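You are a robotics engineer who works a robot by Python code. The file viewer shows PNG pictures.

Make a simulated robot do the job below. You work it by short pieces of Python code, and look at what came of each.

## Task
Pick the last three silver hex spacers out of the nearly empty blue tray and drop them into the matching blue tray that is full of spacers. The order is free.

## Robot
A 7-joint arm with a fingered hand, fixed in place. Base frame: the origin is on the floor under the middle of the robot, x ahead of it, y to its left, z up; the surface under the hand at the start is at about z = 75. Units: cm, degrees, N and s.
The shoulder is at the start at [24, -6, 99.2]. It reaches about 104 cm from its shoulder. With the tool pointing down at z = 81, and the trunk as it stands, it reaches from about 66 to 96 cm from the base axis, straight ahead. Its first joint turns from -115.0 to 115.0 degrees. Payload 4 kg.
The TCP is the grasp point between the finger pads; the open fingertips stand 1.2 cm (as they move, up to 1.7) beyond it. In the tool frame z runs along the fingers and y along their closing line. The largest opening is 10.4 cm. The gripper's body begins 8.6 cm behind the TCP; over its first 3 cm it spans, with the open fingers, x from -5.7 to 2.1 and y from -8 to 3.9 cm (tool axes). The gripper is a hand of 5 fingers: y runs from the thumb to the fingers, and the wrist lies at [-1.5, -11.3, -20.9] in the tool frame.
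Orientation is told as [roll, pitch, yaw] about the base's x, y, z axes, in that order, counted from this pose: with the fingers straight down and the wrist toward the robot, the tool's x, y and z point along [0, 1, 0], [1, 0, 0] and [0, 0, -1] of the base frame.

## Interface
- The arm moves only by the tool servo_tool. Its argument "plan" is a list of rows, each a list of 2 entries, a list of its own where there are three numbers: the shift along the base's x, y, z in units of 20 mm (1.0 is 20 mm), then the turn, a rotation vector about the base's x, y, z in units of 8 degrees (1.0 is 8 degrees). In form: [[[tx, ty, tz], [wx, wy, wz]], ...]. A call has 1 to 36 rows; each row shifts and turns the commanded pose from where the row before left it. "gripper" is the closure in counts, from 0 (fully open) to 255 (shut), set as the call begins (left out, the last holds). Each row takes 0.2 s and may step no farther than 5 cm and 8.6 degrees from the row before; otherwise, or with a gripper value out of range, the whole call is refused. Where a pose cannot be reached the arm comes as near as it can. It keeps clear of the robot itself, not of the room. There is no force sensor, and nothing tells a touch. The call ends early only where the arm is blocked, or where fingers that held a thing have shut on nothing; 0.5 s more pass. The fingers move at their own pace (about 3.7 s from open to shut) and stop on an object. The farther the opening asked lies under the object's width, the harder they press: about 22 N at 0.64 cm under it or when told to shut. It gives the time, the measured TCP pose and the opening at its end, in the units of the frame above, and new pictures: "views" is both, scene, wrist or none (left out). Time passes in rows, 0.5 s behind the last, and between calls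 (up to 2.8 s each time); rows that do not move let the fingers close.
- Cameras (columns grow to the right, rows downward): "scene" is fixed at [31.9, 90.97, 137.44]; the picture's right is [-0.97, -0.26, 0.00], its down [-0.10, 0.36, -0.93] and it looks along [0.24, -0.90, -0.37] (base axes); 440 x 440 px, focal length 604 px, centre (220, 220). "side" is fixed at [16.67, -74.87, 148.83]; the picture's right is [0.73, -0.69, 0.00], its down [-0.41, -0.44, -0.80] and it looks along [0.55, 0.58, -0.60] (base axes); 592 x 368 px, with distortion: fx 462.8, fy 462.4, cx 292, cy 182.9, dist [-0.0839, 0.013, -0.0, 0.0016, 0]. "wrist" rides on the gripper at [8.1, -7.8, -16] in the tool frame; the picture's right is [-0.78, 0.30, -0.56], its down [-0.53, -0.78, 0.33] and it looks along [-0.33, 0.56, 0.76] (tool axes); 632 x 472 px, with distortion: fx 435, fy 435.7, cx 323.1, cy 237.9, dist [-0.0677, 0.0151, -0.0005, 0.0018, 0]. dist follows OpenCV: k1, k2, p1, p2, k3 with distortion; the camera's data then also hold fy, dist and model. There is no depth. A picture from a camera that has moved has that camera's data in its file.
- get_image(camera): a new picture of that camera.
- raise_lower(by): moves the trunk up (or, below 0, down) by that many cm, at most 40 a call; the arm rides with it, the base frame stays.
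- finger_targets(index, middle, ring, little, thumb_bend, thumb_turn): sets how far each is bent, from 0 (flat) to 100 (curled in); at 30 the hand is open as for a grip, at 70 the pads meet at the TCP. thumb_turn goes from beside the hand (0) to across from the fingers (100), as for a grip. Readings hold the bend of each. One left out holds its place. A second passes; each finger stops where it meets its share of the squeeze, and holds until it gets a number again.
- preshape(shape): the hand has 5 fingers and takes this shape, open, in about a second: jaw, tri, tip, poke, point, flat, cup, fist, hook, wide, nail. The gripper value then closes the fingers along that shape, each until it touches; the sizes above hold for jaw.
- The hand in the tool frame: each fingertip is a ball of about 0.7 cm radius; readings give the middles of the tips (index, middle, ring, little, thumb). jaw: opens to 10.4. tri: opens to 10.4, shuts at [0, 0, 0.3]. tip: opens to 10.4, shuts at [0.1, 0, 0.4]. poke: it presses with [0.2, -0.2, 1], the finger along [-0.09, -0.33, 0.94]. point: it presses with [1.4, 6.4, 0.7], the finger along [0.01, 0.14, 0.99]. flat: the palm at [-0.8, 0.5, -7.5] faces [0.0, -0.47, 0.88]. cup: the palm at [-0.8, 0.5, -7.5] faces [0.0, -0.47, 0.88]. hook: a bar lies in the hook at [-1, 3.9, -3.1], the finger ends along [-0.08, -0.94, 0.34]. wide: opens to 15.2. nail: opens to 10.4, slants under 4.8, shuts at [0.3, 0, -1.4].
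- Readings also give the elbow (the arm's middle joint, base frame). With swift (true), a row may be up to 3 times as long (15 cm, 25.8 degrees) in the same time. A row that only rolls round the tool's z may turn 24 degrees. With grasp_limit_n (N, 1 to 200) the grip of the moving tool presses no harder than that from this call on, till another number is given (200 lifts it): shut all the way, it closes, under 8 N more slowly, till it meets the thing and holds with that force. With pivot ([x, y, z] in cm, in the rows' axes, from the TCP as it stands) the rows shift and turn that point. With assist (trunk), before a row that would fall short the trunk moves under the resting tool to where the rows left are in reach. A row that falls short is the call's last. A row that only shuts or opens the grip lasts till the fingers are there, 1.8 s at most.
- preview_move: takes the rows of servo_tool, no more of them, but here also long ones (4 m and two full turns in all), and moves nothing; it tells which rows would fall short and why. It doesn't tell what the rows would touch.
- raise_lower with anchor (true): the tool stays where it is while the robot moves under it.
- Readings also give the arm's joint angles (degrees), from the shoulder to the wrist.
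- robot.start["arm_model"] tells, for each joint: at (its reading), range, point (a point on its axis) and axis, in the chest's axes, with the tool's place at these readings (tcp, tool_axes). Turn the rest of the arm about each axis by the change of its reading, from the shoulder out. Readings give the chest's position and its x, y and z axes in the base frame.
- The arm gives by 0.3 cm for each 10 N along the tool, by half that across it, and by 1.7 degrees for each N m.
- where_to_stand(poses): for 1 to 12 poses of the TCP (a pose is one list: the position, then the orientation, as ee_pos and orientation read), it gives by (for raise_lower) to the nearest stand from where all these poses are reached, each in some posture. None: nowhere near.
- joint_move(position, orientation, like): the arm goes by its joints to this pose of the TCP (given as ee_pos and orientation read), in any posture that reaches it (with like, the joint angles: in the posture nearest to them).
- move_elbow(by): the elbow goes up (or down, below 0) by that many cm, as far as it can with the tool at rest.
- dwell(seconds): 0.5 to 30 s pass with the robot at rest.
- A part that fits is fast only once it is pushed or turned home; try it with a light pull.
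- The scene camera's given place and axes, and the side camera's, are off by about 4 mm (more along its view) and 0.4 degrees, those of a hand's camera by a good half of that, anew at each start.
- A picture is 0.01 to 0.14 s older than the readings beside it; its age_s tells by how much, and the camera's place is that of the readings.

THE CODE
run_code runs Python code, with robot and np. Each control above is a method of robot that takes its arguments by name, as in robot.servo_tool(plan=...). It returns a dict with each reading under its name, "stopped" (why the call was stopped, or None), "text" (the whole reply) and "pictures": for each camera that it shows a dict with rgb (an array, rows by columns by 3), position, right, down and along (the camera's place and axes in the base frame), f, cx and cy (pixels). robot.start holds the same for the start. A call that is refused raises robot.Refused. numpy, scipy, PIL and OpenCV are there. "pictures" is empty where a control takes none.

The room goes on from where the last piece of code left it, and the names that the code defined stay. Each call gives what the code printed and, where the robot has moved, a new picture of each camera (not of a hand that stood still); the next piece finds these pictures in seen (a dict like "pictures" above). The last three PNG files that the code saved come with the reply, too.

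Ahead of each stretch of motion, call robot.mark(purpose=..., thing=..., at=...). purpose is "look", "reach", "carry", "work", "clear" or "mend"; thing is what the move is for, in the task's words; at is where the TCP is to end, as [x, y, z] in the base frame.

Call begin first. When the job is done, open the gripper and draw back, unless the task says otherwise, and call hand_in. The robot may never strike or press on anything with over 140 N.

Request:
begin()

```text
The code runs in /workdir/runs/start0.
time: 0.0
ee_pos: [73.29, 8.2, 108.66]
orientation: [-0.1, 0.1, 0.0]
gripper_width: 10.37
shape: jaw
bend: [30.0, 30.0, 30.0, 30.0, 30.0, 97.0]
fingertips: [[0.6, 5.83, 0.32], [-1.16, 5.91, 0.34], [-2.74, 5.93, -0.01], [-4.31, 5.67, -1.89], [0.01, -5.91, 0.25]]
joint angles: [-80.1, 0.3, -61.8, 114.4, -20.8, 31.6, 33.0]
elbow: [27.62, -4.64, 141.48]
trunk travel left (down, up): [-52.7, 38.3]
chest position: [24.06, 0.06, 99.09]
chest axes: [[1.0, -0.0002, -0.0009], [0.0002, 1.0, 0.0001], [0.0009, -0.0001, 1.0]]
at 0 s; pictures: scene, wrist, side
```

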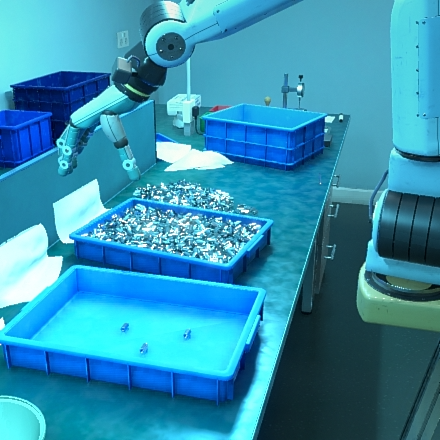

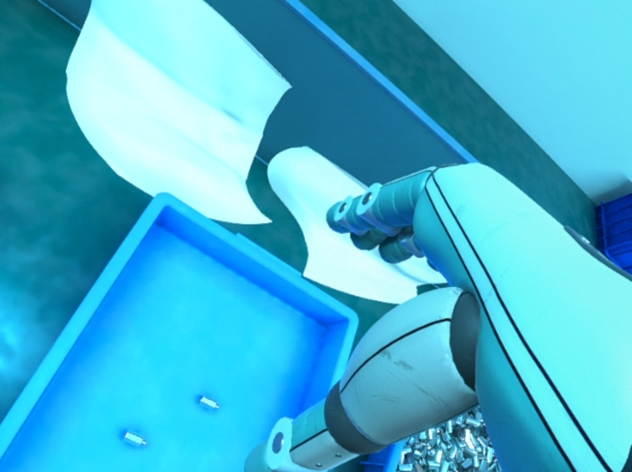

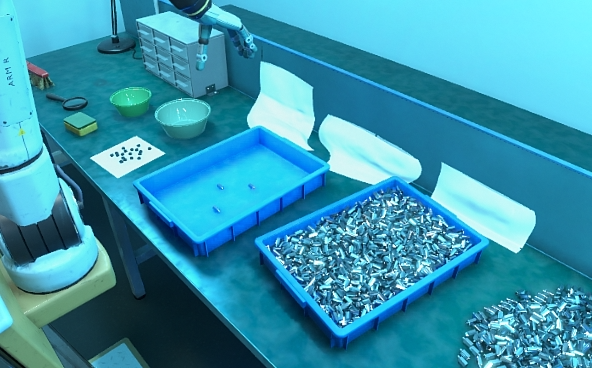

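```python
import cv2, os
from PIL import Image
S=robot.start
print(S.keys())
for k,p in S['pictures'].items():
    print(k,{a:(b if a!='rgb' else b.shape) for a,b in p.items()})
print(S['arm_model'])
def crop(p,box,s,name):
    im=Image.fromarray(p['rgb']).crop(box)
    im=im.resize((im.width*s,im.height*s),Image.BICUBIC); im.save(name)
P=S['pictures']
crop(P['scene'],(100,300,220,380),8,'a.png')
crop(P['side'],(190,160,280,230),10,'b.png')
crop(P['wrist'],(100,370,250,470),7,'c.png')
```

```text
dict_keys(['stopped', 'text', 'time', 'ee_pos', 'orientation', 'gripper_width', 'shape', 'bend', 'fingertips', 'joint angles', 'elbow', 'trunk travel left (down, up)', 'chest position', 'chest axes', 'pictures', 'arm_model'])
scene {'position': array([ 31.9 ,  90.97, 137.44]), 'right': array([-0.9654, -0.2607,  0.    ]), 'down': array([-0.0977,  0.3619, -0.9271]), 'along': array([ 0.2417, -0.895 , -0.3749]), 'f': 604.4, 'cx': 220.0, 'cy': 220.0, 'age_s': 0.114, 'rgb': (440, 440, 3)}
wrist {'position': array([ 65.46,  16.33, 124.5 ]), 'right': array([ 0.2963, -0.7759,  0.5569]), 'down': array([-0.7784, -0.534 , -0.33  ]), 'along': array([ 0.5535, -0.3357, -0.7622]), 'f': 435.0, 'cx': 323.1, 'cy': 237.9, 'fy': 435.7, 'dist': array([-0.0677,  0.0151, -0.0005,  0.0018,  0.    ]), 'model': 'radial', 'age_s': 0.038, 'rgb': (472, 632, 3)}
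side {'position': array([ 16.67, -74.87, 148.83]), 'right': array([ 0.727 , -0.6866,  0.    ]), 'down': array([-0.4122, -0.4365, -0.7997]), 'along': array([ 0.5491,  0.5814, -0.6004]), 'f': 462.8, 'cx': 292.0, 'cy': 182.9, 'fy': 462.4, 'dist': array([-0.0839,  0.013 , -0.    ,  0.0016,  0.    ]), 'model': 'radial', 'age_s': 0.093, 'rgb': (368, 592, 3)}
{'at': [-80.13, 0.32, -61.75, 114.45, -20.82, 31.58, 33.0], 'range': [[-112.0, 112.0], [-18.0, 155.0], [-147.0, 147.0], [2.0, 147.0], [-164.0, 164.0], [-115.0, 115.0], [-172.0, 172.0]], 'point': [[-0.08, -5.99, -9.94], [-0.09, -5.99, 0.06], [-0.08, -5.92, 12.78], [3.72, -4.5, 42.45], [15.69, -0.53, 41.09], [37.78, 6.75, 30.47], [41.99, 6.75, 24.88]], 'axis': [[0.0009, -0.0001, -1.0], [-0.9852, 0.1714, -0.0009], [0.0001, 0.0055, 1.0], [-0.3152, 0.949, -0.0052], [0.8639, 0.2847, -0.4155], [-0.4343, 0.8389, -0.3282], [0.6023, -0.0005, -0.7983]], 'slides': [False, False, False, False, False, False, False], 'tcp': [49.14, 8.24, 9.55], 'tool_axes': [[0.0006, 1.0, -0.0002], [1.0, -0.0006, 0.0006], [0.0006, -0.0002, -1.0]]}
at 0 s; pictures: a.png, b.png, c.png
```

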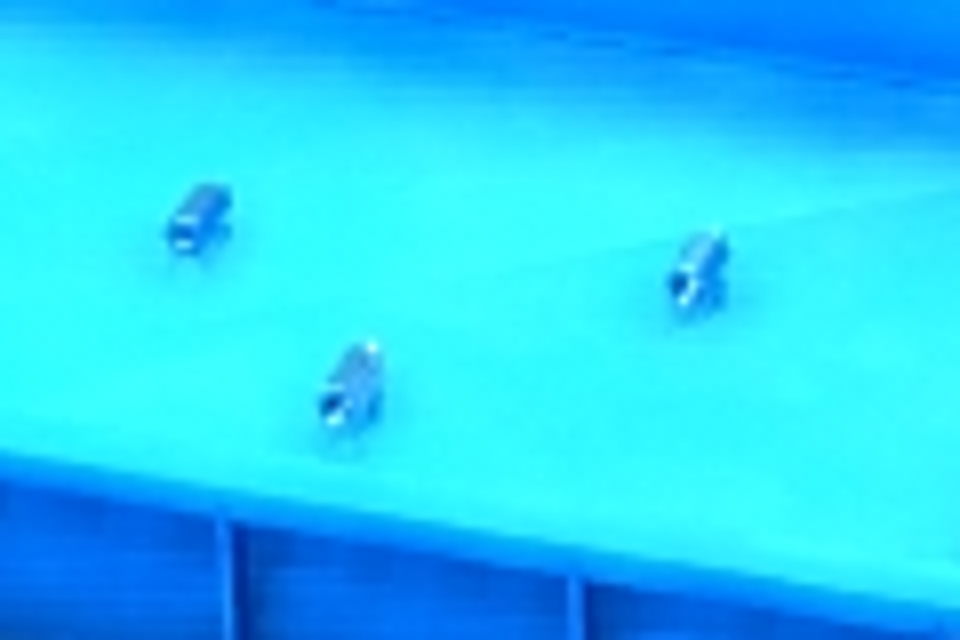

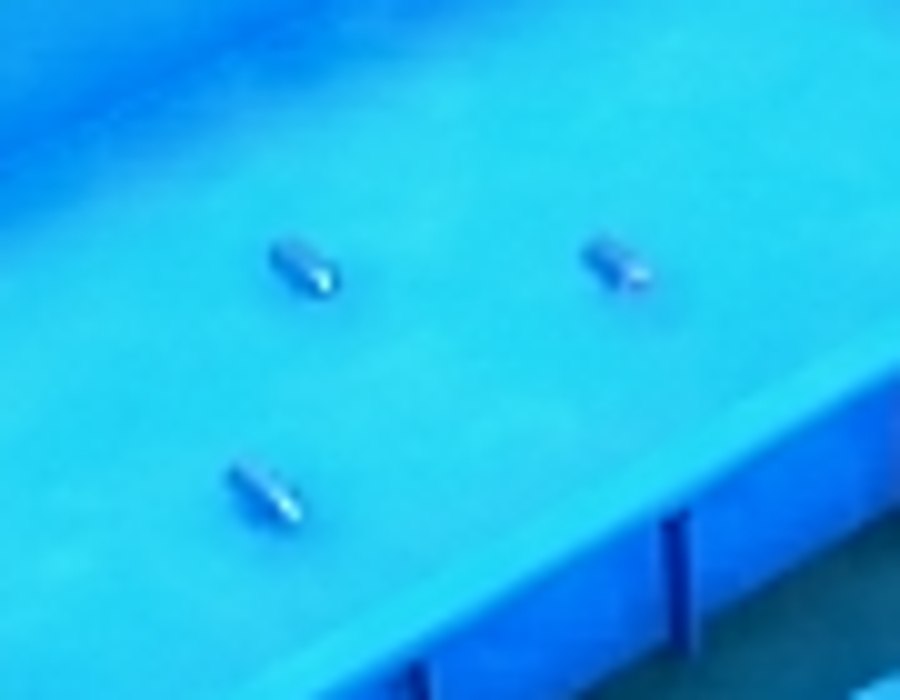

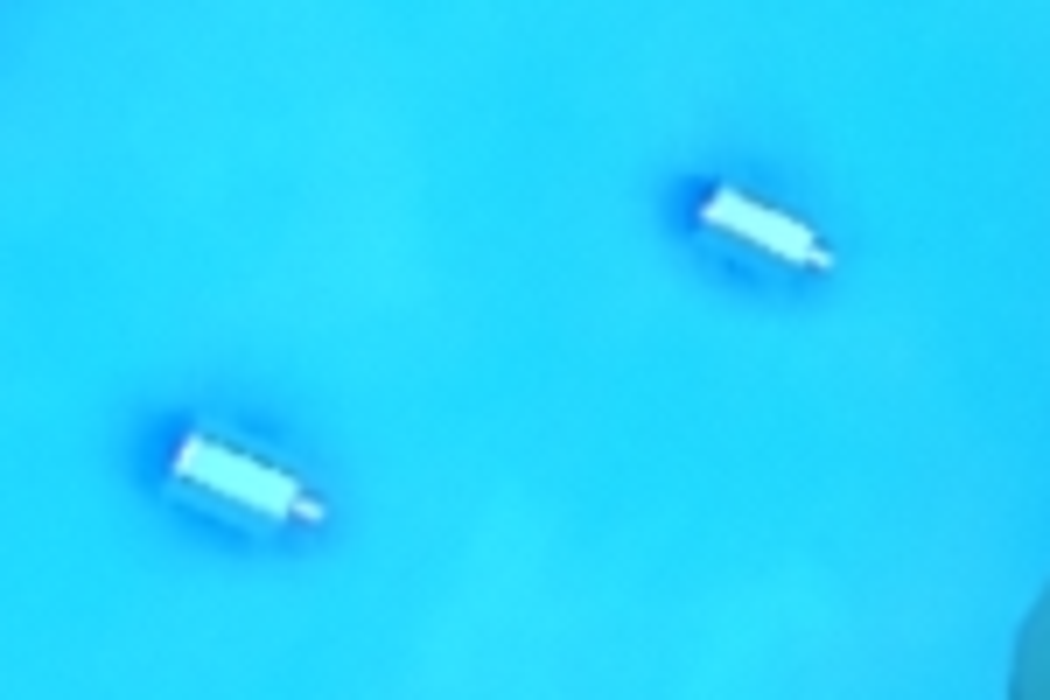

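```python
def ray(p,u,v):
    K=np.array([[p['f'],0,p['cx']],[0,p.get('fy',p['f']),p['cy']],[0,0,1.]])
    d=np.array(p.get('dist',np.zeros(5)),float)
    x,y=cv2.undistortPoints(np.array([[[u,v]]],float),K,d)[0,0]
    r=x*np.array(p['right'])+y*np.array(p['down'])+np.array(p['along'])
    return np.array(p['position'],float),r/np.linalg.norm(r)
def onz(p,u,v,z):
    o,r=ray(p,u,v); return o+r*(z-o[2])/r[2]
def proj(p,X):
    K=np.array([[p['f'],0,p['cx']],[0,p.get('fy',p['f']),p['cy']],[0,0,1.]])
    d=np.array(p.get('dist',np.zeros(5)),float)
    R=np.array([p['right'],p['down'],p['along']])
    c=(np.atleast_2d(X)-p['position'])@R.T
    return cv2.projectPoints(c.astype(float),np.zeros(3),np.zeros(3),K,d)[0][:,0]
def tri(rs):
    A=np.zeros((3,3));b=np.zeros(3)
    for o,r in rs:
        M=np.eye(3)-np.outer(r,r);A+=M;b+=M@o
    X=np.linalg.solve(A,b)
    return X,[round(float(np.linalg.norm(np.cross(X-o,r))),2) for o,r in rs]
np.set_printoptions(precision=2,suppress=True)
for n,pts in dict(scene=[(124.5,326.8),(143.5,347.5),(186.8,333.8)],side=[(219.8,186.3),(251.2,185.9),(216,208.8)],wrist=[(207.8,402.5),(133.5,438.2)]).items():
    for q in pts: print(n,q,onz(P[n],*q,76))
print(tri([ray(P['scene'],124.5,326.8),ray(P['side'],251.2,185.9),ray(P['wrist'],207.8,402.5)]))
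print(tri([ray(P['scene'],143.5,347.5),ray(P['side'],219.8,186.3),ray(P['wrist'],133.5,438.2)]))
print(tri([ray(P['scene'],186.8,333.8),ray(P['side'],216,208.8)]))
crop(P['scene'],(0,170,300,420),4,'a.png')
crop(P['side'],(120,110,500,360),4,'b.png')
crop(P['wrist'],(0,0,632,472),2,'c.png')
```

```text
scene (124.5, 326.8) [74.89  0.89 76.  ]
scene (143.5, 347.5) [68.87  6.35 76.  ]
scene (186.8, 333.8) [62.8   0.11 76.  ]
side (219.8, 186.3) [68.6   7.49 76.  ]
side (251.2, 185.9) [74.67  2.   76.  ]
side (216, 208.8) [62.51  0.74 76.  ]
wrist (207.8, 402.5) [73.62  0.86 76.  ]
wrist (133.5, 438.2) [67.62  6.38 76.  ]
(array([74.08,  1.32, 76.56]), [0.55, 0.11, 0.62])
(array([68.11,  6.77, 76.57]), [0.54, 0.07, 0.59])
(array([62.53,  0.57, 76.23]), [0.14, 0.14])
at 0 s; pictures: a.png, b.png, c.png
```

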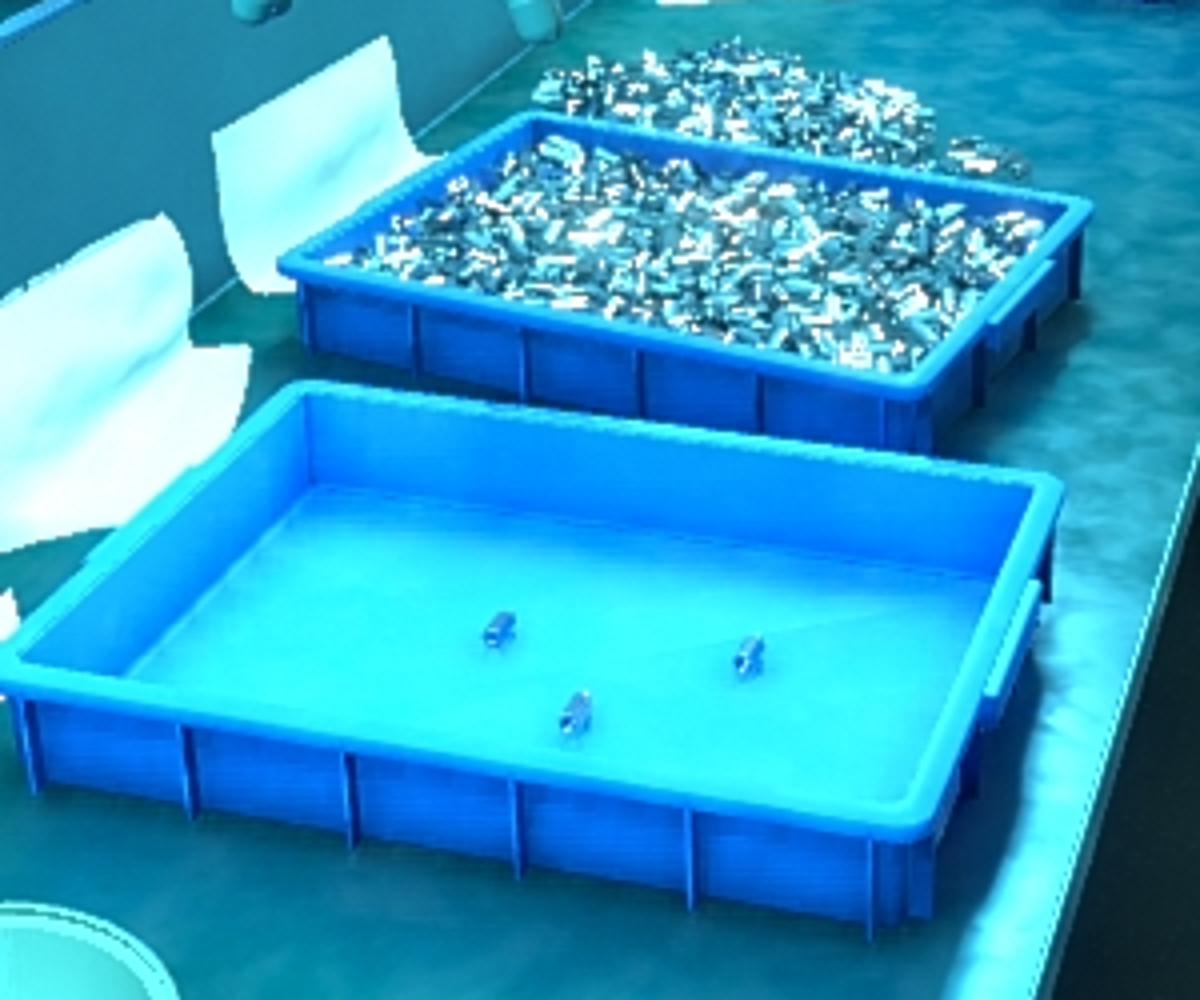

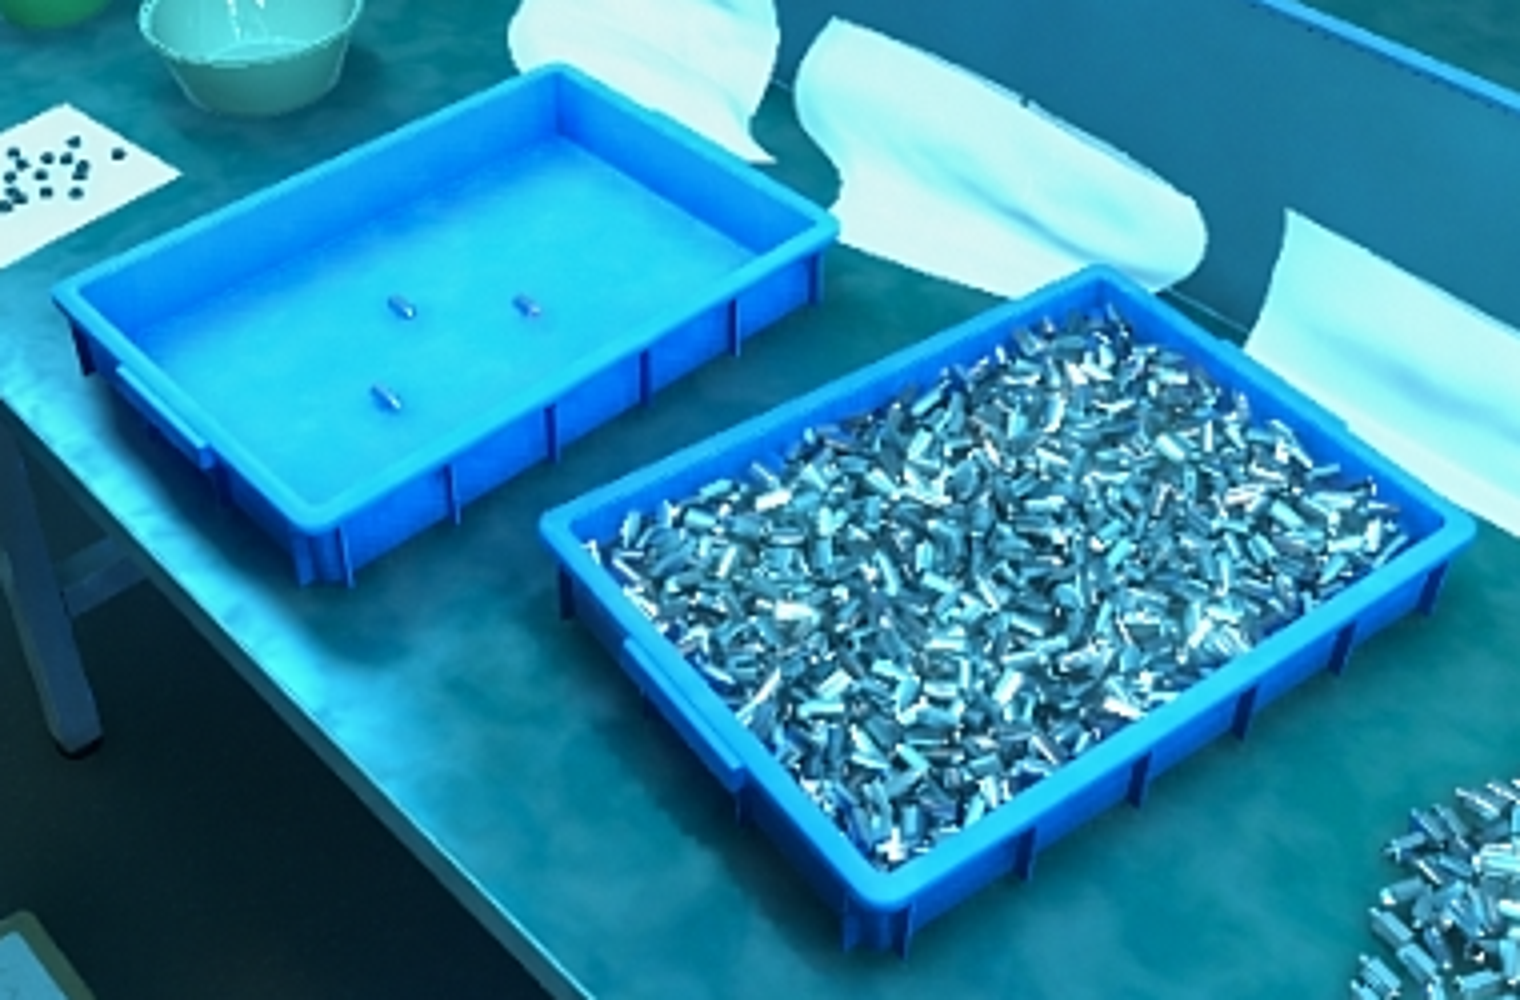

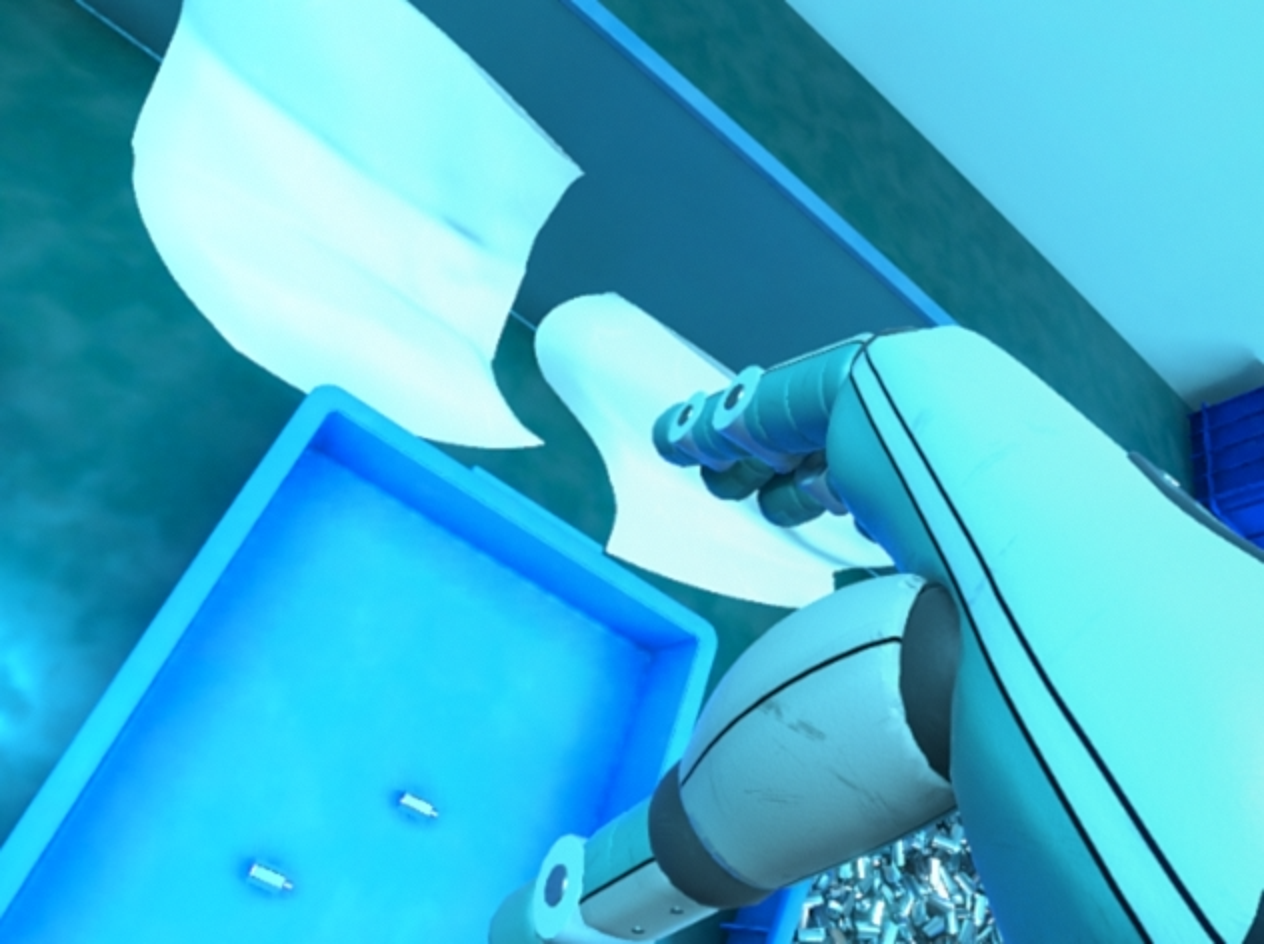

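```python
sc=lambda u,v:('scene',u/4-.5,170+v/4-.5)
sd=lambda u,v:('side',120+u/4-.5,110+v/4-.5)
wr=lambda u,v:('wrist',u/2-.5,v/2-.5)
pts={'E n+':[sc(918,820),sd(65,292)],'E n-':[sc(1047,480),sd(313,518)],'E f-':[sc(300,386),sd(825,222),wr(707,632)],'E f+':[sc(0,668),sd(555,70),wr(328,397)],
'F n+':[sc(912,385),sd(553,523)],'F n-':[sc(1080,205),sd(882,890)],'F f-':[sc(532,117),sd(1460,523)],'F f+':[sc(290,262),sd(1102,273)],
'floor f+':[sd(558,135),wr(310,447)],'floor f-':[sc(315,484),wr(655,652)],
'paper':[sd(775,162),wr(543,443)]}
for k,l in pts.items(): print(k,tri([ray(P[c],u,v) for c,u,v in l]))
for q in [(37,793),(194,820),(354,848),(519,878),(692,910),(871,941)]:
    c,u,v=sc(*q); print(onz(P[c],u,v,75))
for q in [(352,586),(457,524),(556,463),(648,407),(738,356),(817,304)]:
    c,u,v=sd(*q); print(onz(P[c],u,v,75))
for a,b in [((710,198),(830,263)),((183,452),(322,514))]:
    A=onz(P['wrist'],100+a[0]/7-.5,370+a[1]/7-.5,76.3);B=onz(P['wrist'],100+b[0]/7-.5,370+b[1]/7-.5,76)
    print(A,B,np.linalg.norm(A-B),np.degrees(np.arctan2(*(A-B)[[1,0]])))
print(robot.where_to_stand(poses=[[74,1,76,0,0,0],[68,7,76,0,0,0],[62.5,0.5,76,0,0,0],[72,-32,87,0,0,0]])['text'])
```

```text
E n+ (array([50.52, 16.99, 81.32]), [0.06, 0.06])
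E n- (array([ 50.77, -10.18,  81.42]), [0.27, 0.27])
E f- (array([ 89.84, -10.06,  81.52]), [0.58, 0.08, 0.53])
E f+ (array([89.78, 16.74, 81.24]), [0.48, 0.16, 0.58])
F n+ (array([ 59.8 , -18.92,  81.18]), [0.18, 0.18])
F n- (array([ 55.81, -45.85,  81.05]), [0.42, 0.42])
F f- (array([ 94.9 , -51.87,  81.01]), [0.3, 0.3])
F f+ (array([ 98.97, -25.17,  81.09]), [0.19, 0.19])
floor f+ (array([88.56, 15.62, 76.76]), [0.23, 0.23])
floor f- (array([ 89.65, -10.2 ,  75.71]), [0.55, 0.55])
paper (array([98.41,  3.01, 75.89]), [0.26, 0.26])
[89.53 16.71 75.  ]
[82.05 16.65 75.  ]
[74.66 16.62 75.  ]
[67.28 16.66 75.  ]
[59.81 16.73 75.  ]
[52.41 16.68 75.  ]
[ 52.19 -10.11  75.  ]
[ 59.45 -10.18  75.  ]
[ 66.92 -10.09  75.  ]
[ 74.34 -10.05  75.  ]
[ 81.87 -10.28  75.  ]
[89.49 -9.96 75.  ]
[73.7   1.88 76.3 ] [73.65 -0.44 76.  ] 2.3343295145321967 88.68817060088675
[67.66  7.31 76.3 ] [67.65  5.09 76.  ] 2.2364467748259957 89.59661502979311
by: 10.0
at 0 s; pictures: scene, wrist, side
```

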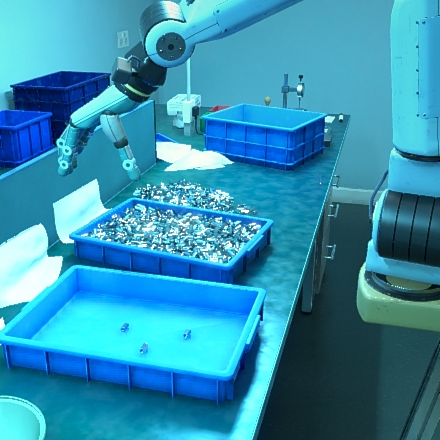

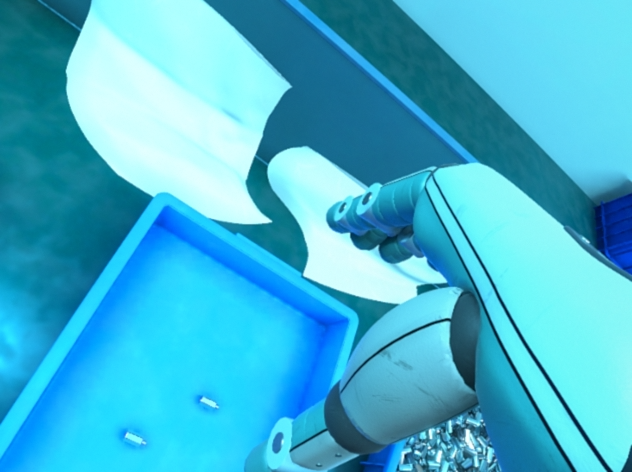

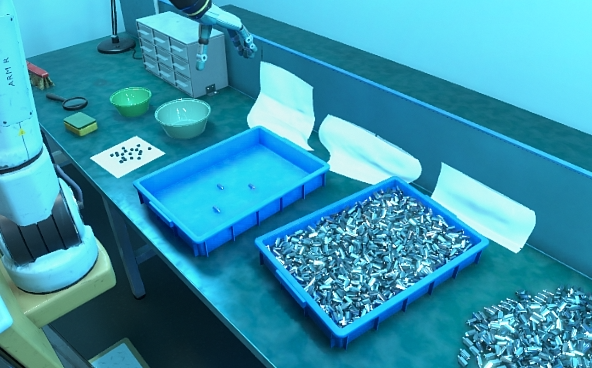

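```python
cur=np.array(S['ee_pos'])
def pv(pts,start=None):
    c=cur.copy() if start is None else np.array(start,float);rows=[]
    for p in pts:
        p=np.array(p,float);rows.append([list((p-c)/2),[0,0,0]]);c=p
    r=robot.preview_move(plan=rows);print(pts,'\n ',r['text']);return r
pv([[74,1.3,84],[74,1.3,76]])
pv([[68,6.8,84],[68,6.8,76]])
pv([[62.5,.5,84],[62.5,.5,76]])
pv([[74,1.3,84],[74,1.3,76],[74,1.3,88],[75,-33,88],[75,-33,83]])
for p in [[74,1,75],[68,7,75],[62.5,0.5,75],[62.5,0.5,88],[68,7,88],[75,-33,83]]:
    print(p,robot.where_to_stand(poses=[p+[0,0,0]])['text'])
```

```text
[[74, 1.3, 84], [74, 1.3, 76]] 
  every row is in reach
fingertips at the last pose, as now bent (base frame): [[79.7, 1.9, 75.7], [79.8, 0.2, 75.6], [79.8, -1.5, 76.0], [79.6, -3.0, 77.9], [68.0, 1.3, 75.8]]
[[68, 6.8, 84], [68, 6.8, 76]] 
  every row is in reach
fingertips at the last pose, as now bent (base frame): [[73.7, 7.4, 75.7], [73.8, 5.7, 75.6], [73.8, 4.0, 76.0], [73.6, 2.5, 77.9], [62.0, 6.8, 75.8]]
[[62.5, 0.5, 84], [62.5, 0.5, 76]] 
  would fall short: row 1, 2 (row 1: joint 4 at its end (1 is at the shoulder); short by 4.2 cm and 0.0 degrees; the last pose is in reach with the trunk moved by 10.0 cm; with assist the robot looks for a place from which the rows are in reach)
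fingertips at the last pose, as now bent (base frame): [[68.2, 1.1, 75.7], [68.3, -0.6, 75.6], [68.3, -2.3, 76.0], [68.1, -3.8, 77.9], [56.5, 0.5, 75.8]]
[[74, 1.3, 84], [74, 1.3, 76], [74, 1.3, 88], [75, -33, 88], [75, -33, 83]] 
  every row is in reach
fingertips at the last pose, as now bent (base frame): [[80.7, -32.4, 82.7], [80.8, -34.1, 82.6], [80.8, -35.8, 83.0], [80.6, -37.3, 84.9], [69.0, -33.0, 82.8]]
[74, 1, 75] by: 0.0
[68, 7, 75] by: 0.0
[62.5, 0.5, 75] by: 10.0
[62.5, 0.5, 88] by: -10.0
[68, 7, 88] by: 0.0
[75, -33, 83] by: 0.0
at 0 s; pictures: scene, wrist, side
```

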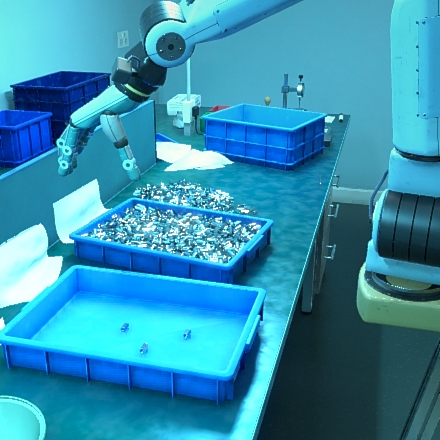

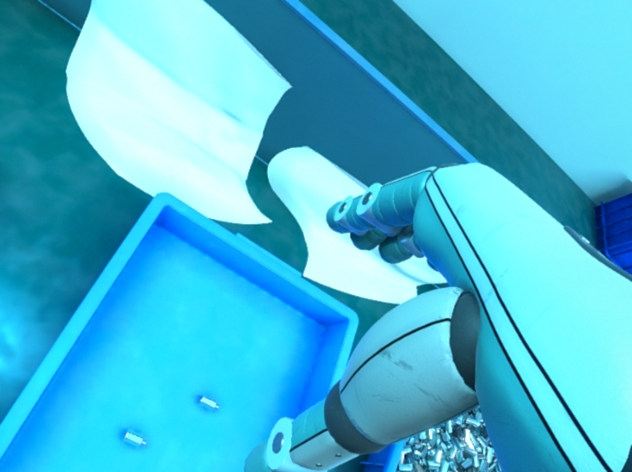

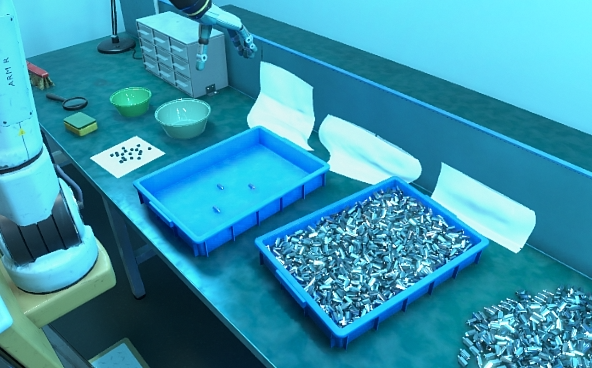

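```python
allp=[[74,1,74.5],[68,7,74.5],[62.3,0.5,74.5],[62.3,0.5,80],[62.3,0.5,85],[68,7,86],[74,1,87],[75,-33,83],[75,-33,87],[68,-10,87]]
print(robot.where_to_stand(poses=[p+[0,0,0] for p in allp])['text'])
print(robot.where_to_stand(poses=[p+[0,0,0] for p in allp if p!=[62.3,0.5,85]])['text'])
from scipy.spatial.transform import Rotation as Rot
from scipy.optimize import least_squares
AM=S['arm_model']
def fk(q):
    R=np.eye(3);t=np.zeros(3);J=[]
    for i in range(7):
        p=np.array(AM['point'][i]);a=np.array(AM['axis'][i])
        J.append(R@p+t)
        Ri=Rot.from_rotvec(a*np.radians(q[i]-AM['at'][i])).as_matrix()
        t=t+R@(p-Ri@p);R=R@Ri
    return R@np.array(AM['tcp'])+t,R@np.array(AM['tool_axes']).T,J
R0=np.array([[0,1,0],[1,0,0],[0,0,-1.]]).T
rg=np.array(AM['range'])
def ik(X,chest,q0):
    def f(q):
        p,R,_=fk(q)
        return np.r_[p+chest-X,30*Rot.from_matrix(R@R0.T).as_rotvec(),0.002*(q-q0)]
    s=least_squares(f,np.clip(q0,rg[:,0]+.1,rg[:,1]-.1),bounds=(rg[:,0],rg[:,1]));return s.x,np.linalg.norm(s.fun[:6])
for dz in [-25,-20,15,20,25,30]:
    q=np.array(AM['at']);print('dz',dz)
    for p in [[74,1,87]]+allp:
        q,e=ik(np.array(p),np.array(S['chest position'])+[0,0,dz],q);print('  ',p,q.round(0),round(e,2))
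```

```text
by: 20.0
by: 20.0
dz -25
   [74, 1, 87] [-79.  -6. -66. 112. -21.  36.  24.] 0.0
   [74, 1, 74.5] [-54.   7. -49. 125.   5.  14.   3.] 0.0
   [68, 7, 74.5] [-58.  -1. -38. 131. -41.  19.  55.] 0.0
   [62.3, 0.5, 74.5] [-51. -13. -35. 141. -51.  21.  58.] 0.0
   [62.3, 0.5, 80] [-48. -18. -30. 135. -39.  30.  45.] 0.0
   [62.3, 0.5, 85] [-23. -18. -10. 129. -20.  34.  26.] 0.01
   [68, 7, 86] [-25.  -8.  -5. 119. -22.  36.  34.] 0.0
   [74, 1, 87] [-21.  -2. -12. 112. -10.  34.  15.] 0.0
   [75, -33, 83] [ 23.  12. -15. 101.  37.  42. -59.] 0.0
   [75, -33, 87] [ 23.  11. -15.  96.  34.  47. -55.] 0.0
   [68, -10, 87] [ 21. -10.   9. 120.  14.  35. -20.] 0.0
dz -20
   [74, 1, 87] [-76.  -1. -68. 118. -12.  27.  18.] 0.0
   [74, 1, 74.5] [-36.  10. -30. 128.   7.   6.   1.] 0.0
   [68, 7, 74.5] [-86.  11. -72. 135.   4.   6.  13.] 0.0
   [62.3, 0.5, 74.5] [-64.  -8. -50. 145. -77.  14.  84.] 0.01
   [62.3, 0.5, 80] [-67. -18. -48. 140. -60.  27.  65.] 0.0
   [62.3, 0.5, 85] [-48. -18. -30. 135. -39.  30.  45.] 0.0
   [68, 7, 86] [-51.  -6. -29. 125. -33.  30.  45.] 0.0
   [74, 1, 87] [-45.  -0. -36. 118. -11.  26.  17.] 0.0
   [75, -33, 83] [ 12.  16. -28. 106.  49.  39. -71.] 0.0
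   [75, -33, 87] [ 11.  14. -30. 102.  44.  43. -65.] 0.0
   [68, -10, 87] [ 10.  -8.   1. 126.  13.  27. -20.] 0.0
dz 15
   [74, 1, 87] [-66.  81. -74. 133. 133.  62. -82.] 0.0
   [74, 1, 74.5] [-64.  95. -62. 127. 150.  61. -84.] 0.0
   [68, 7, 74.5] [-76.  92. -58. 133. 154.  56. -82.] 0.0
   [62.3, 0.5, 74.5] [-73.  97. -55. 143. 161.  71. -87.] 0.0
   [62.3, 0.5, 80] [-73.  91. -62. 147. 153.  72. -88.] 0.27
   [62.3, 0.5, 85] [-73.  85. -70. 147. 141.  69. -87.] 1.84
   [68, 7, 86] [-79.  81. -72. 140. 137.  58. -78.] 0.0
   [74, 1, 87] [-66.  82. -74. 133. 133.  63. -82.] 0.0
   [75, -33, 83] [ -16.   91.  -76.  115.  134.   86. -105.] 0.0
   [75, -33, 87] [ -17.   88.  -80.  116.  130.   88. -103.] 0.0
   [68, -10, 87] [-52.  84. -75. 142. 136.  79. -99.] 0.0
dz 20
   [74, 1, 87] [-66.  90. -71. 131. 140.  65. -80.] 0.0
   [74, 1, 74.5] [-65. 102. -60. 122. 156.  61. -80.] 0.0
   [68, 7, 74.5] [-77.  99. -55. 129. 160.  56. -79.] 0.0
   [62.3, 0.5, 74.5] [-91. 124. -58. 138. 164.  75. -56.] 0.44
   [62.3, 0.5, 80] [-88. 122. -65. 144. 159.  82. -57.] 0.0
   [62.3, 0.5, 85] [-85. 120. -74. 147. 152.  88. -58.] 0.27
   [68, 7, 86] [-87. 116. -81. 138. 143.  79. -49.] 0.0
   [74, 1, 87] [-71. 117. -86. 131. 144.  84. -55.] 0.0
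   [75, -33, 83] [-20. 121. -92. 113. 156. 100. -82.] 0.0
   [75, -33, 87] [-19. 118. -95. 115. 153. 103. -81.] 0.0
   [68, -10, 87] [-58. 116. -81. 140. 150.  96. -74.] 0.0
dz 25
   [74, 1, 87] [-67.  98. -69. 128. 147.  66. -76.] 0.0
   [74, 1, 74.5] [-67. 109. -59. 118. 161.  60. -77.] 0.0
   [68, 7, 74.5] [-79. 106. -52. 124. 164.  55. -75.] 0.0
   [62.3, 0.5, 74.5] [-101.  135.  -56.  132.  164.   72.  -41.] 1.74
   [62.3, 0.5, 80] [-90. 123. -59. 139. 164.  76. -57.] 0.29
   [62.3, 0.5, 85] [-88. 122. -65. 144. 159.  82. -57.] 0.0
   [68, 7, 86] [-88. 117. -73. 134. 148.  73. -51.] 0.0
   [74, 1, 87] [-73. 119. -80. 128. 149.  79. -56.] 0.0
   [75, -33, 83] [-21. 125. -88. 109. 161.  95. -81.] 0.0
   [75, -33, 87] [-20. 123. -92. 112. 158.  99. -81.] 0.0
   [68, -10, 87] [-60. 116. -73. 137. 156.  90. -76.] 0.0
dz 30
   [74, 1, 87] [-69. 106. -66. 125. 153.  66. -72.] 0.0
   [74, 1, 74.5] [-73. 123. -61. 112. 164.  59. -63.] 0.18
   [68, 7, 74.5] [-92. 127. -58. 118. 164.  57. -48.] 0.0
   [62.3, 0.5, 74.5] [-112.  142.  -51.  126.  164.   66.  -29.] 2.61
   [62.3, 0.5, 80] [-100.  133.  -56.  133.  164.   72.  -43.] 1.63
   [62.3, 0.5, 85] [-90. 123. -59. 139. 164.  76. -57.] 0.29
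   [68, 7, 86] [-89. 119. -67. 130. 154.  68. -51.] 0.0
   [74, 1, 87] [-75. 121. -74. 125. 154.  74. -56.] 0.0
   [75, -33, 83] [-22. 127. -84. 105. 164.  90. -83.] 0.0
   [75, -33, 87] [-21. 125. -87. 109. 161.  94. -82.] 0.0
   [68, -10, 87] [-60. 116. -65. 133. 161.  84. -80.] 0.0
at 0 s; pictures: scene, wrist, side
```

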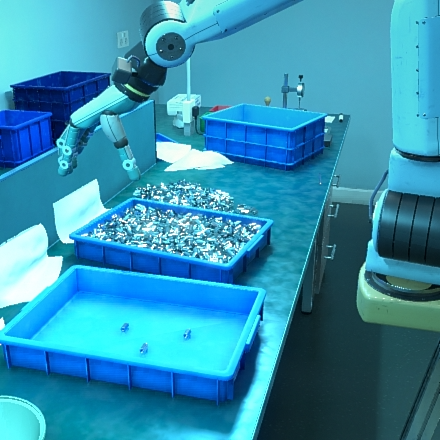

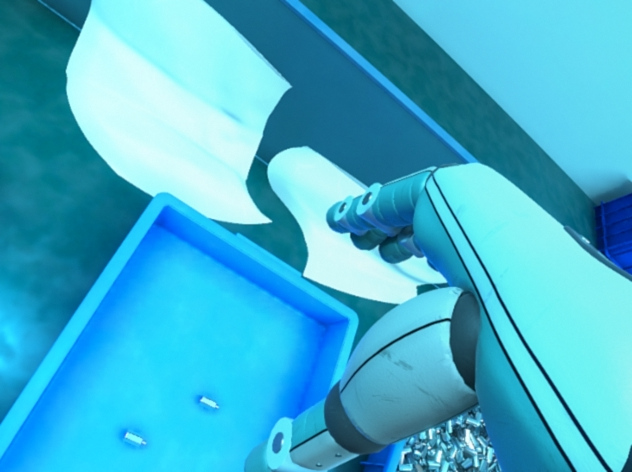

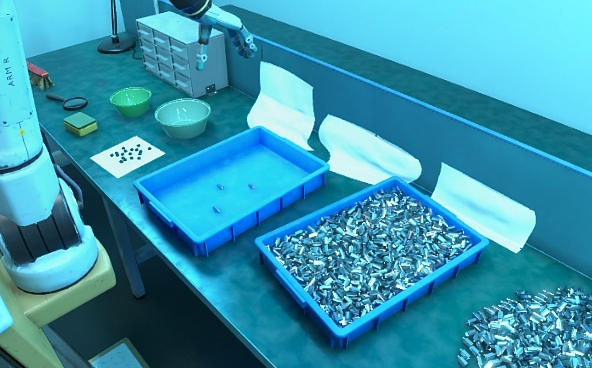

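```python
base=[[74,1,74.3],[68,7,74.3],[62.2,0.5,74.3],[62.2,0.5,78],[65,-1,85],[68,7,86],[74,1,87],[73,-32,83],[73,-32,87],[68,-10,87]]
for extra in ([70,-6,15],[70,-6,5],[70,-6,0]):
    print(extra,robot.where_to_stand(poses=[extra+[0,0,0]])['text'],robot.where_to_stand(poses=[p+[0,0,0] for p in base+[extra]])['text'])
# chest plate's front edge and table edge
print(tri([ray(P['scene'],358,292),ray(P['side'],110,258)]))
print(onz(P['scene'],300,290,75),onz(P['side'],200,293,75))
```

```text
[70, -6, 15] by: -10.0 by: -30.0
[70, -6, 5] by: -20.0 by: -30.0
[70, -6, 0] by: -30.0 by: -30.0
(array([33.04, -6.91, 85.34]), [0.11, 0.11])
[ 45.18 -23.95  75.  ] [ 45.01 -17.64  75.  ]
at 0 s; pictures: scene, wrist, side
```

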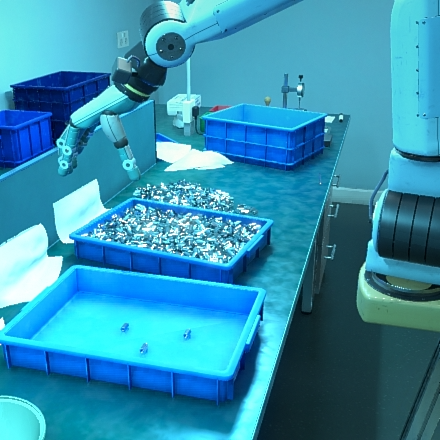

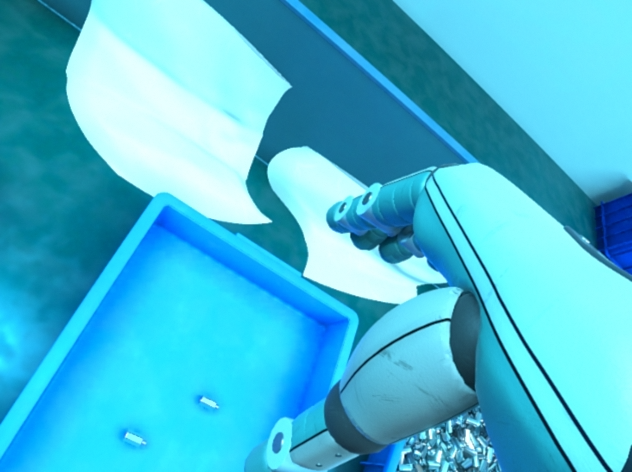

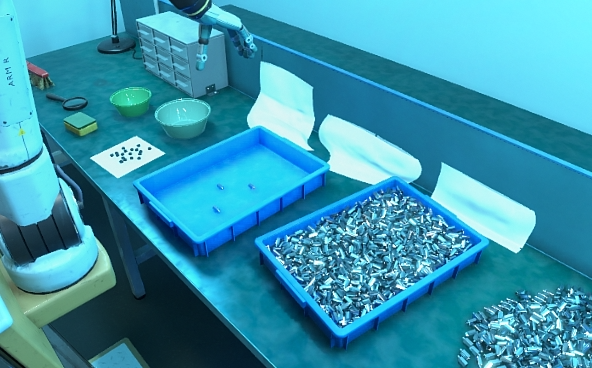

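```python
robot.mark(purpose="reach",thing="first silver hex spacer",at=[68,6.5,75.5])
r=robot.preshape(shape="nail");print(r['text'])
r=robot.raise_lower(by=-24);print(r['text'])
```

```text
time: 0.9
ee_pos: [73.28, 8.18, 108.66]
orientation: [-0.1, 0.1, 0.0]
gripper_width: 10.29
shape: nail
bend: [31.0, 90.0, 92.0, 92.0, 30.0, 97.0]
fingertips: [[0.09, 5.76, 0.33], [-0.88, -0.25, -4.17], [-2.48, -0.85, -5.07], [-3.75, -0.88, -5.5], [0.01, -5.91, 0.25]]
joint angles: [-80.1, 0.3, -61.8, 114.4, -20.8, 31.6, 32.9]
elbow: [27.62, -4.64, 141.48]
trunk travel left (down, up): [-52.7, 38.3]
chest position: [24.06, 0.06, 99.09]
chest axes: [[1.0, 0.0, -0.0009], [0.0, 1.0, 0.0001], [0.0009, -0.0001, 1.0]]
time: 4.4
ee_pos: [73.25, 8.21, 84.79]
orientation: [-0.1, 0.1, -0.1]
gripper_width: 10.4
shape: nail
bend: [30.0, 93.0, 95.0, 96.0, 30.0, 97.0]
fingertips: [[0.05, 5.78, 0.27], [-0.93, -0.41, -4.69], [-2.5, -0.7, -5.49], [-3.56, -0.84, -6.07], [0.06, -5.97, 0.17]]
joint angles: [-39.7, -5.7, -17.5, 120.1, -27.4, 33.3, 40.6]
elbow: [28.8, -7.35, 118.0]
trunk travel left (down, up): [-28.7, 62.3]
chest position: [28.41, -0.06, 75.13]
chest axes: [[1.0, 0.0, -0.001], [0.0, 1.0, 0.0001], [0.001, -0.0001, 1.0]]
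at 4 s; pictures: scene, wrist, side
```

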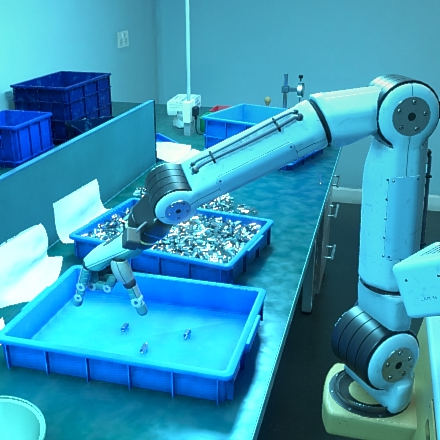

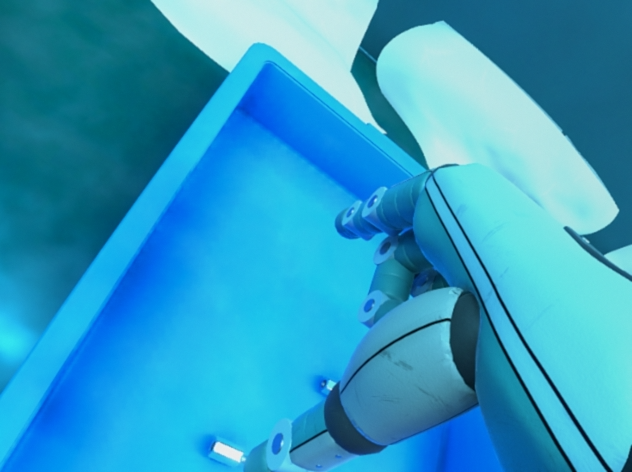

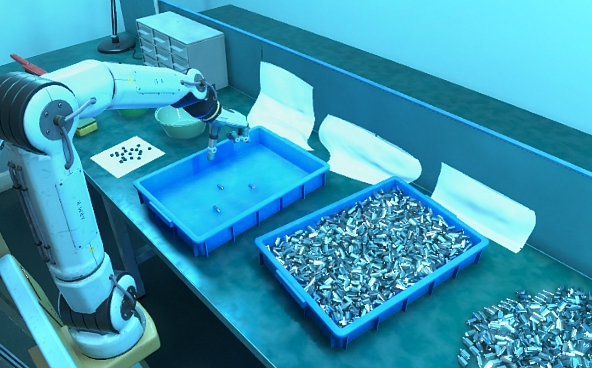

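```python
cur=np.array(r['ee_pos']);P1=dict(seen)
pv([[68,6.5,80],[68,6.5,74.5],[68,6.5,78],[69,0,86],[73,-32,86],[73,-32,83],[73,-32,86],[64,0.5,85],[62.2,.5,79],[62.2,.5,77],[62.2,.5,75.5],[62.2,.5,74.5]])
pv([[62.2,.5,79],[62.2,.5,77],[62.2,.5,75.5],[62.2,.5,74.5]])
crop(seen['wrist'],(190,360,350,472),8,'c.png')
print({k:v for k,v in seen['wrist'].items() if k!='rgb'})
```

```text
[[68, 6.5, 80], [68, 6.5, 74.5], [68, 6.5, 78], [69, 0, 86], [73, -32, 86], [73, -32, 83], [73, -32, 86], [64, 0.5, 85], [62.2, 0.5, 79], [62.2, 0.5, 77], [62.2, 0.5, 75.5], [62.2, 0.5, 74.5]] 
  would fall short: row 8, 9, 10, 11 (row 8: joint 2 at its end (1 is at the shoulder); short by 9.4 cm and 0.0 degrees; the last pose is in reach with the trunk moved by -5.0 cm; with assist the robot looks for a place from which the rows are in reach)
fingertips at the last pose, as now bent (base frame): [[67.9, 0.6, 74.2], [61.7, -0.4, 79.1], [61.4, -2.0, 79.9], [61.3, -3.1, 80.6], [56.1, 0.5, 74.2]]
[[62.2, 0.5, 79], [62.2, 0.5, 77], [62.2, 0.5, 75.5], [62.2, 0.5, 74.5]] 
  would fall short: row 1, 2, 4 (row 1: joint 2 at its end (1 is at the shoulder); short by 2.5 cm and 0.0 degrees; the last pose is in reach with the trunk moved by -5.0 cm; with assist the robot looks for a place from which the rows are in reach)
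fingertips at the last pose, as now bent (base frame): [[67.9, 0.6, 74.2], [61.7, -0.4, 79.1], [61.4, -2.0, 79.9], [61.3, -3.1, 80.6], [56.1, 0.5, 74.2]]
{'position': array([ 65.58,  16.23, 100.74]), 'right': array([ 0.3 , -0.78,  0.56]), 'down': array([-0.78, -0.53, -0.33]), 'along': array([ 0.55, -0.33, -0.76]), 'f': 435.0, 'cx': 323.1, 'cy': 237.9, 'fy': 435.7, 'dist': array([-0.07,  0.02, -0.  ,  0.  ,  0.  ]), 'model': 'radial', 'age_s': 0.023}
at 4 s; pictures: scene, wrist, side, c.png
```

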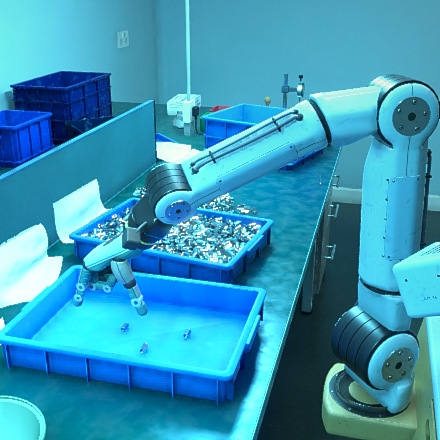

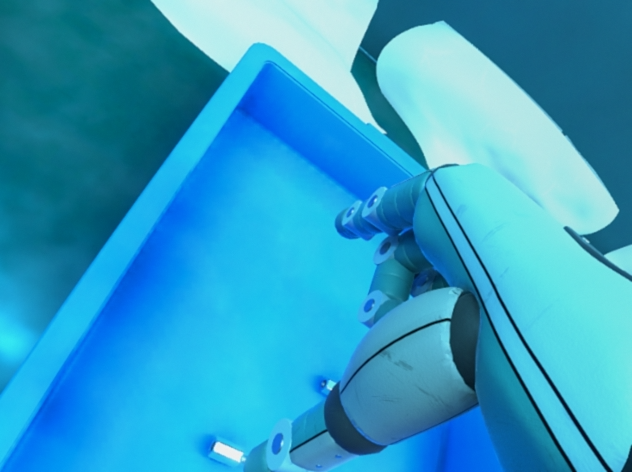

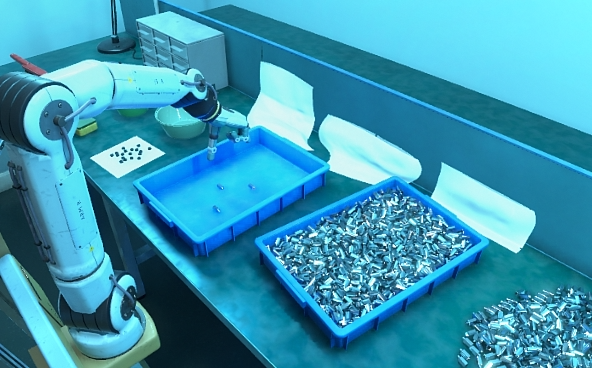

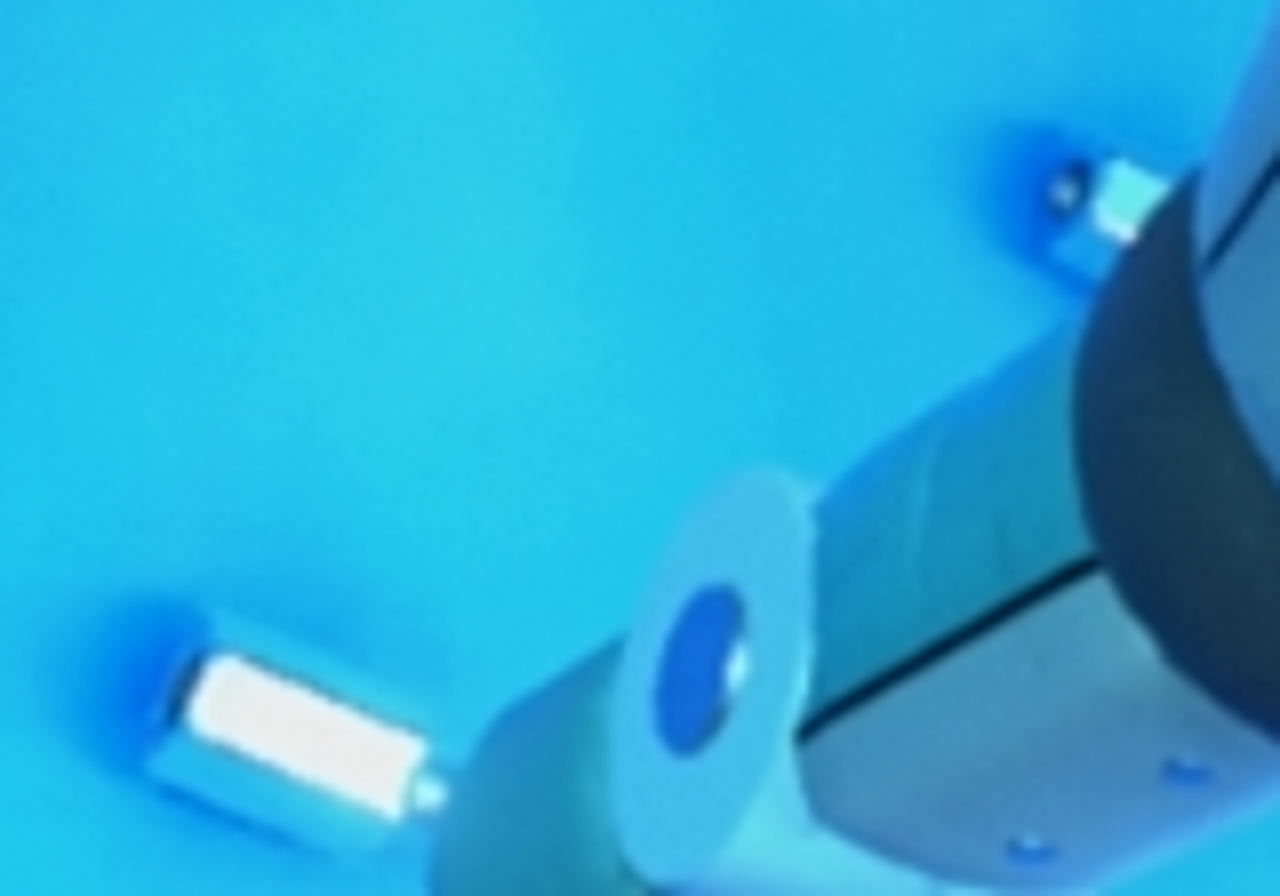

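```python
W0=P['wrist'];W1=P1['wrist']
a=(100+238/7-.5,370+476/7-.5);b=(190+307/8-.5,360+736/8-.5)
print(tri([ray(W0,*a),ray(W1,*b)]))
for z in (76,76.3,76.6):print(onz(W0,*a,z),onz(W1,*b,z))
f=lambda u,v,z=76.3:onz(W1,190+u/8-.5,360+v/8-.5,z)
print(f(222,648),f(183,718),f(432,745),f(398,822))
print(f(218,610,75.8),f(145,768,75.8))
```

```text
(array([67.7 ,  6.71, 77.37]), [0.09, 0.09])
[67.67  6.41 76.  ] [67.92  6.17 76.  ]
[67.66  6.47 76.3 ] [67.89  6.3  76.3 ]
[67.65  6.53 76.6 ] [67.86  6.42 76.6 ]
[68.18  7.11 76.3 ] [67.69  7.18 76.3 ] [68.15  5.4  76.3 ] [67.62  5.44 76.3 ]
[68.44  7.06 75.8 ] [67.35  7.11 75.8 ]
at 4 s; pictures: none, as the robot has not moved
```

```python
cmd=np.array(r['ee_pos'],float)
def go(target,n,**kw):
    global cmd,r
    target=np.array(target,float)
    s=np.linspace(0,1,n+1); s=0.5*s+0.5*(s*s*(3-2*s))
    rows=[[list((target-cmd)*d/2),[0,0,0]] for d in np.diff(s)]
    r=robot.servo_tool(plan=rows,**kw);cmd=target
    print({k:r[k] for k in ('stopped','time','ee_pos','orientation','gripper_width','bend','fingertips','joint angles','chest position')})
    return r
go([67.9,6.1,78.3],13,gripper=203)
```

```text
{'stopped': None, 'time': 8.2, 'ee_pos': [67.75, 6.24, 78.33], 'orientation': [-0.1, 0.1, 0.0], 'gripper_width': 2.09, 'bend': [72.0, 93.0, 95.0, 96.0, 50.0, 100.0], 'fingertips': [[0.16, 1.73, -1.35], [-0.93, -0.41, -4.69], [-2.5, -0.7, -5.49], [-3.56, -0.84, -6.07], [0.25, -1.74, -1.45]], 'joint angles': [-35.6, -9.8, -13.2, 134.6, -38.7, 24.8, 53.2], 'chest position': [28.4, -0.06, 75.13]}
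at 8 s; pictures: scene, wrist, side
```

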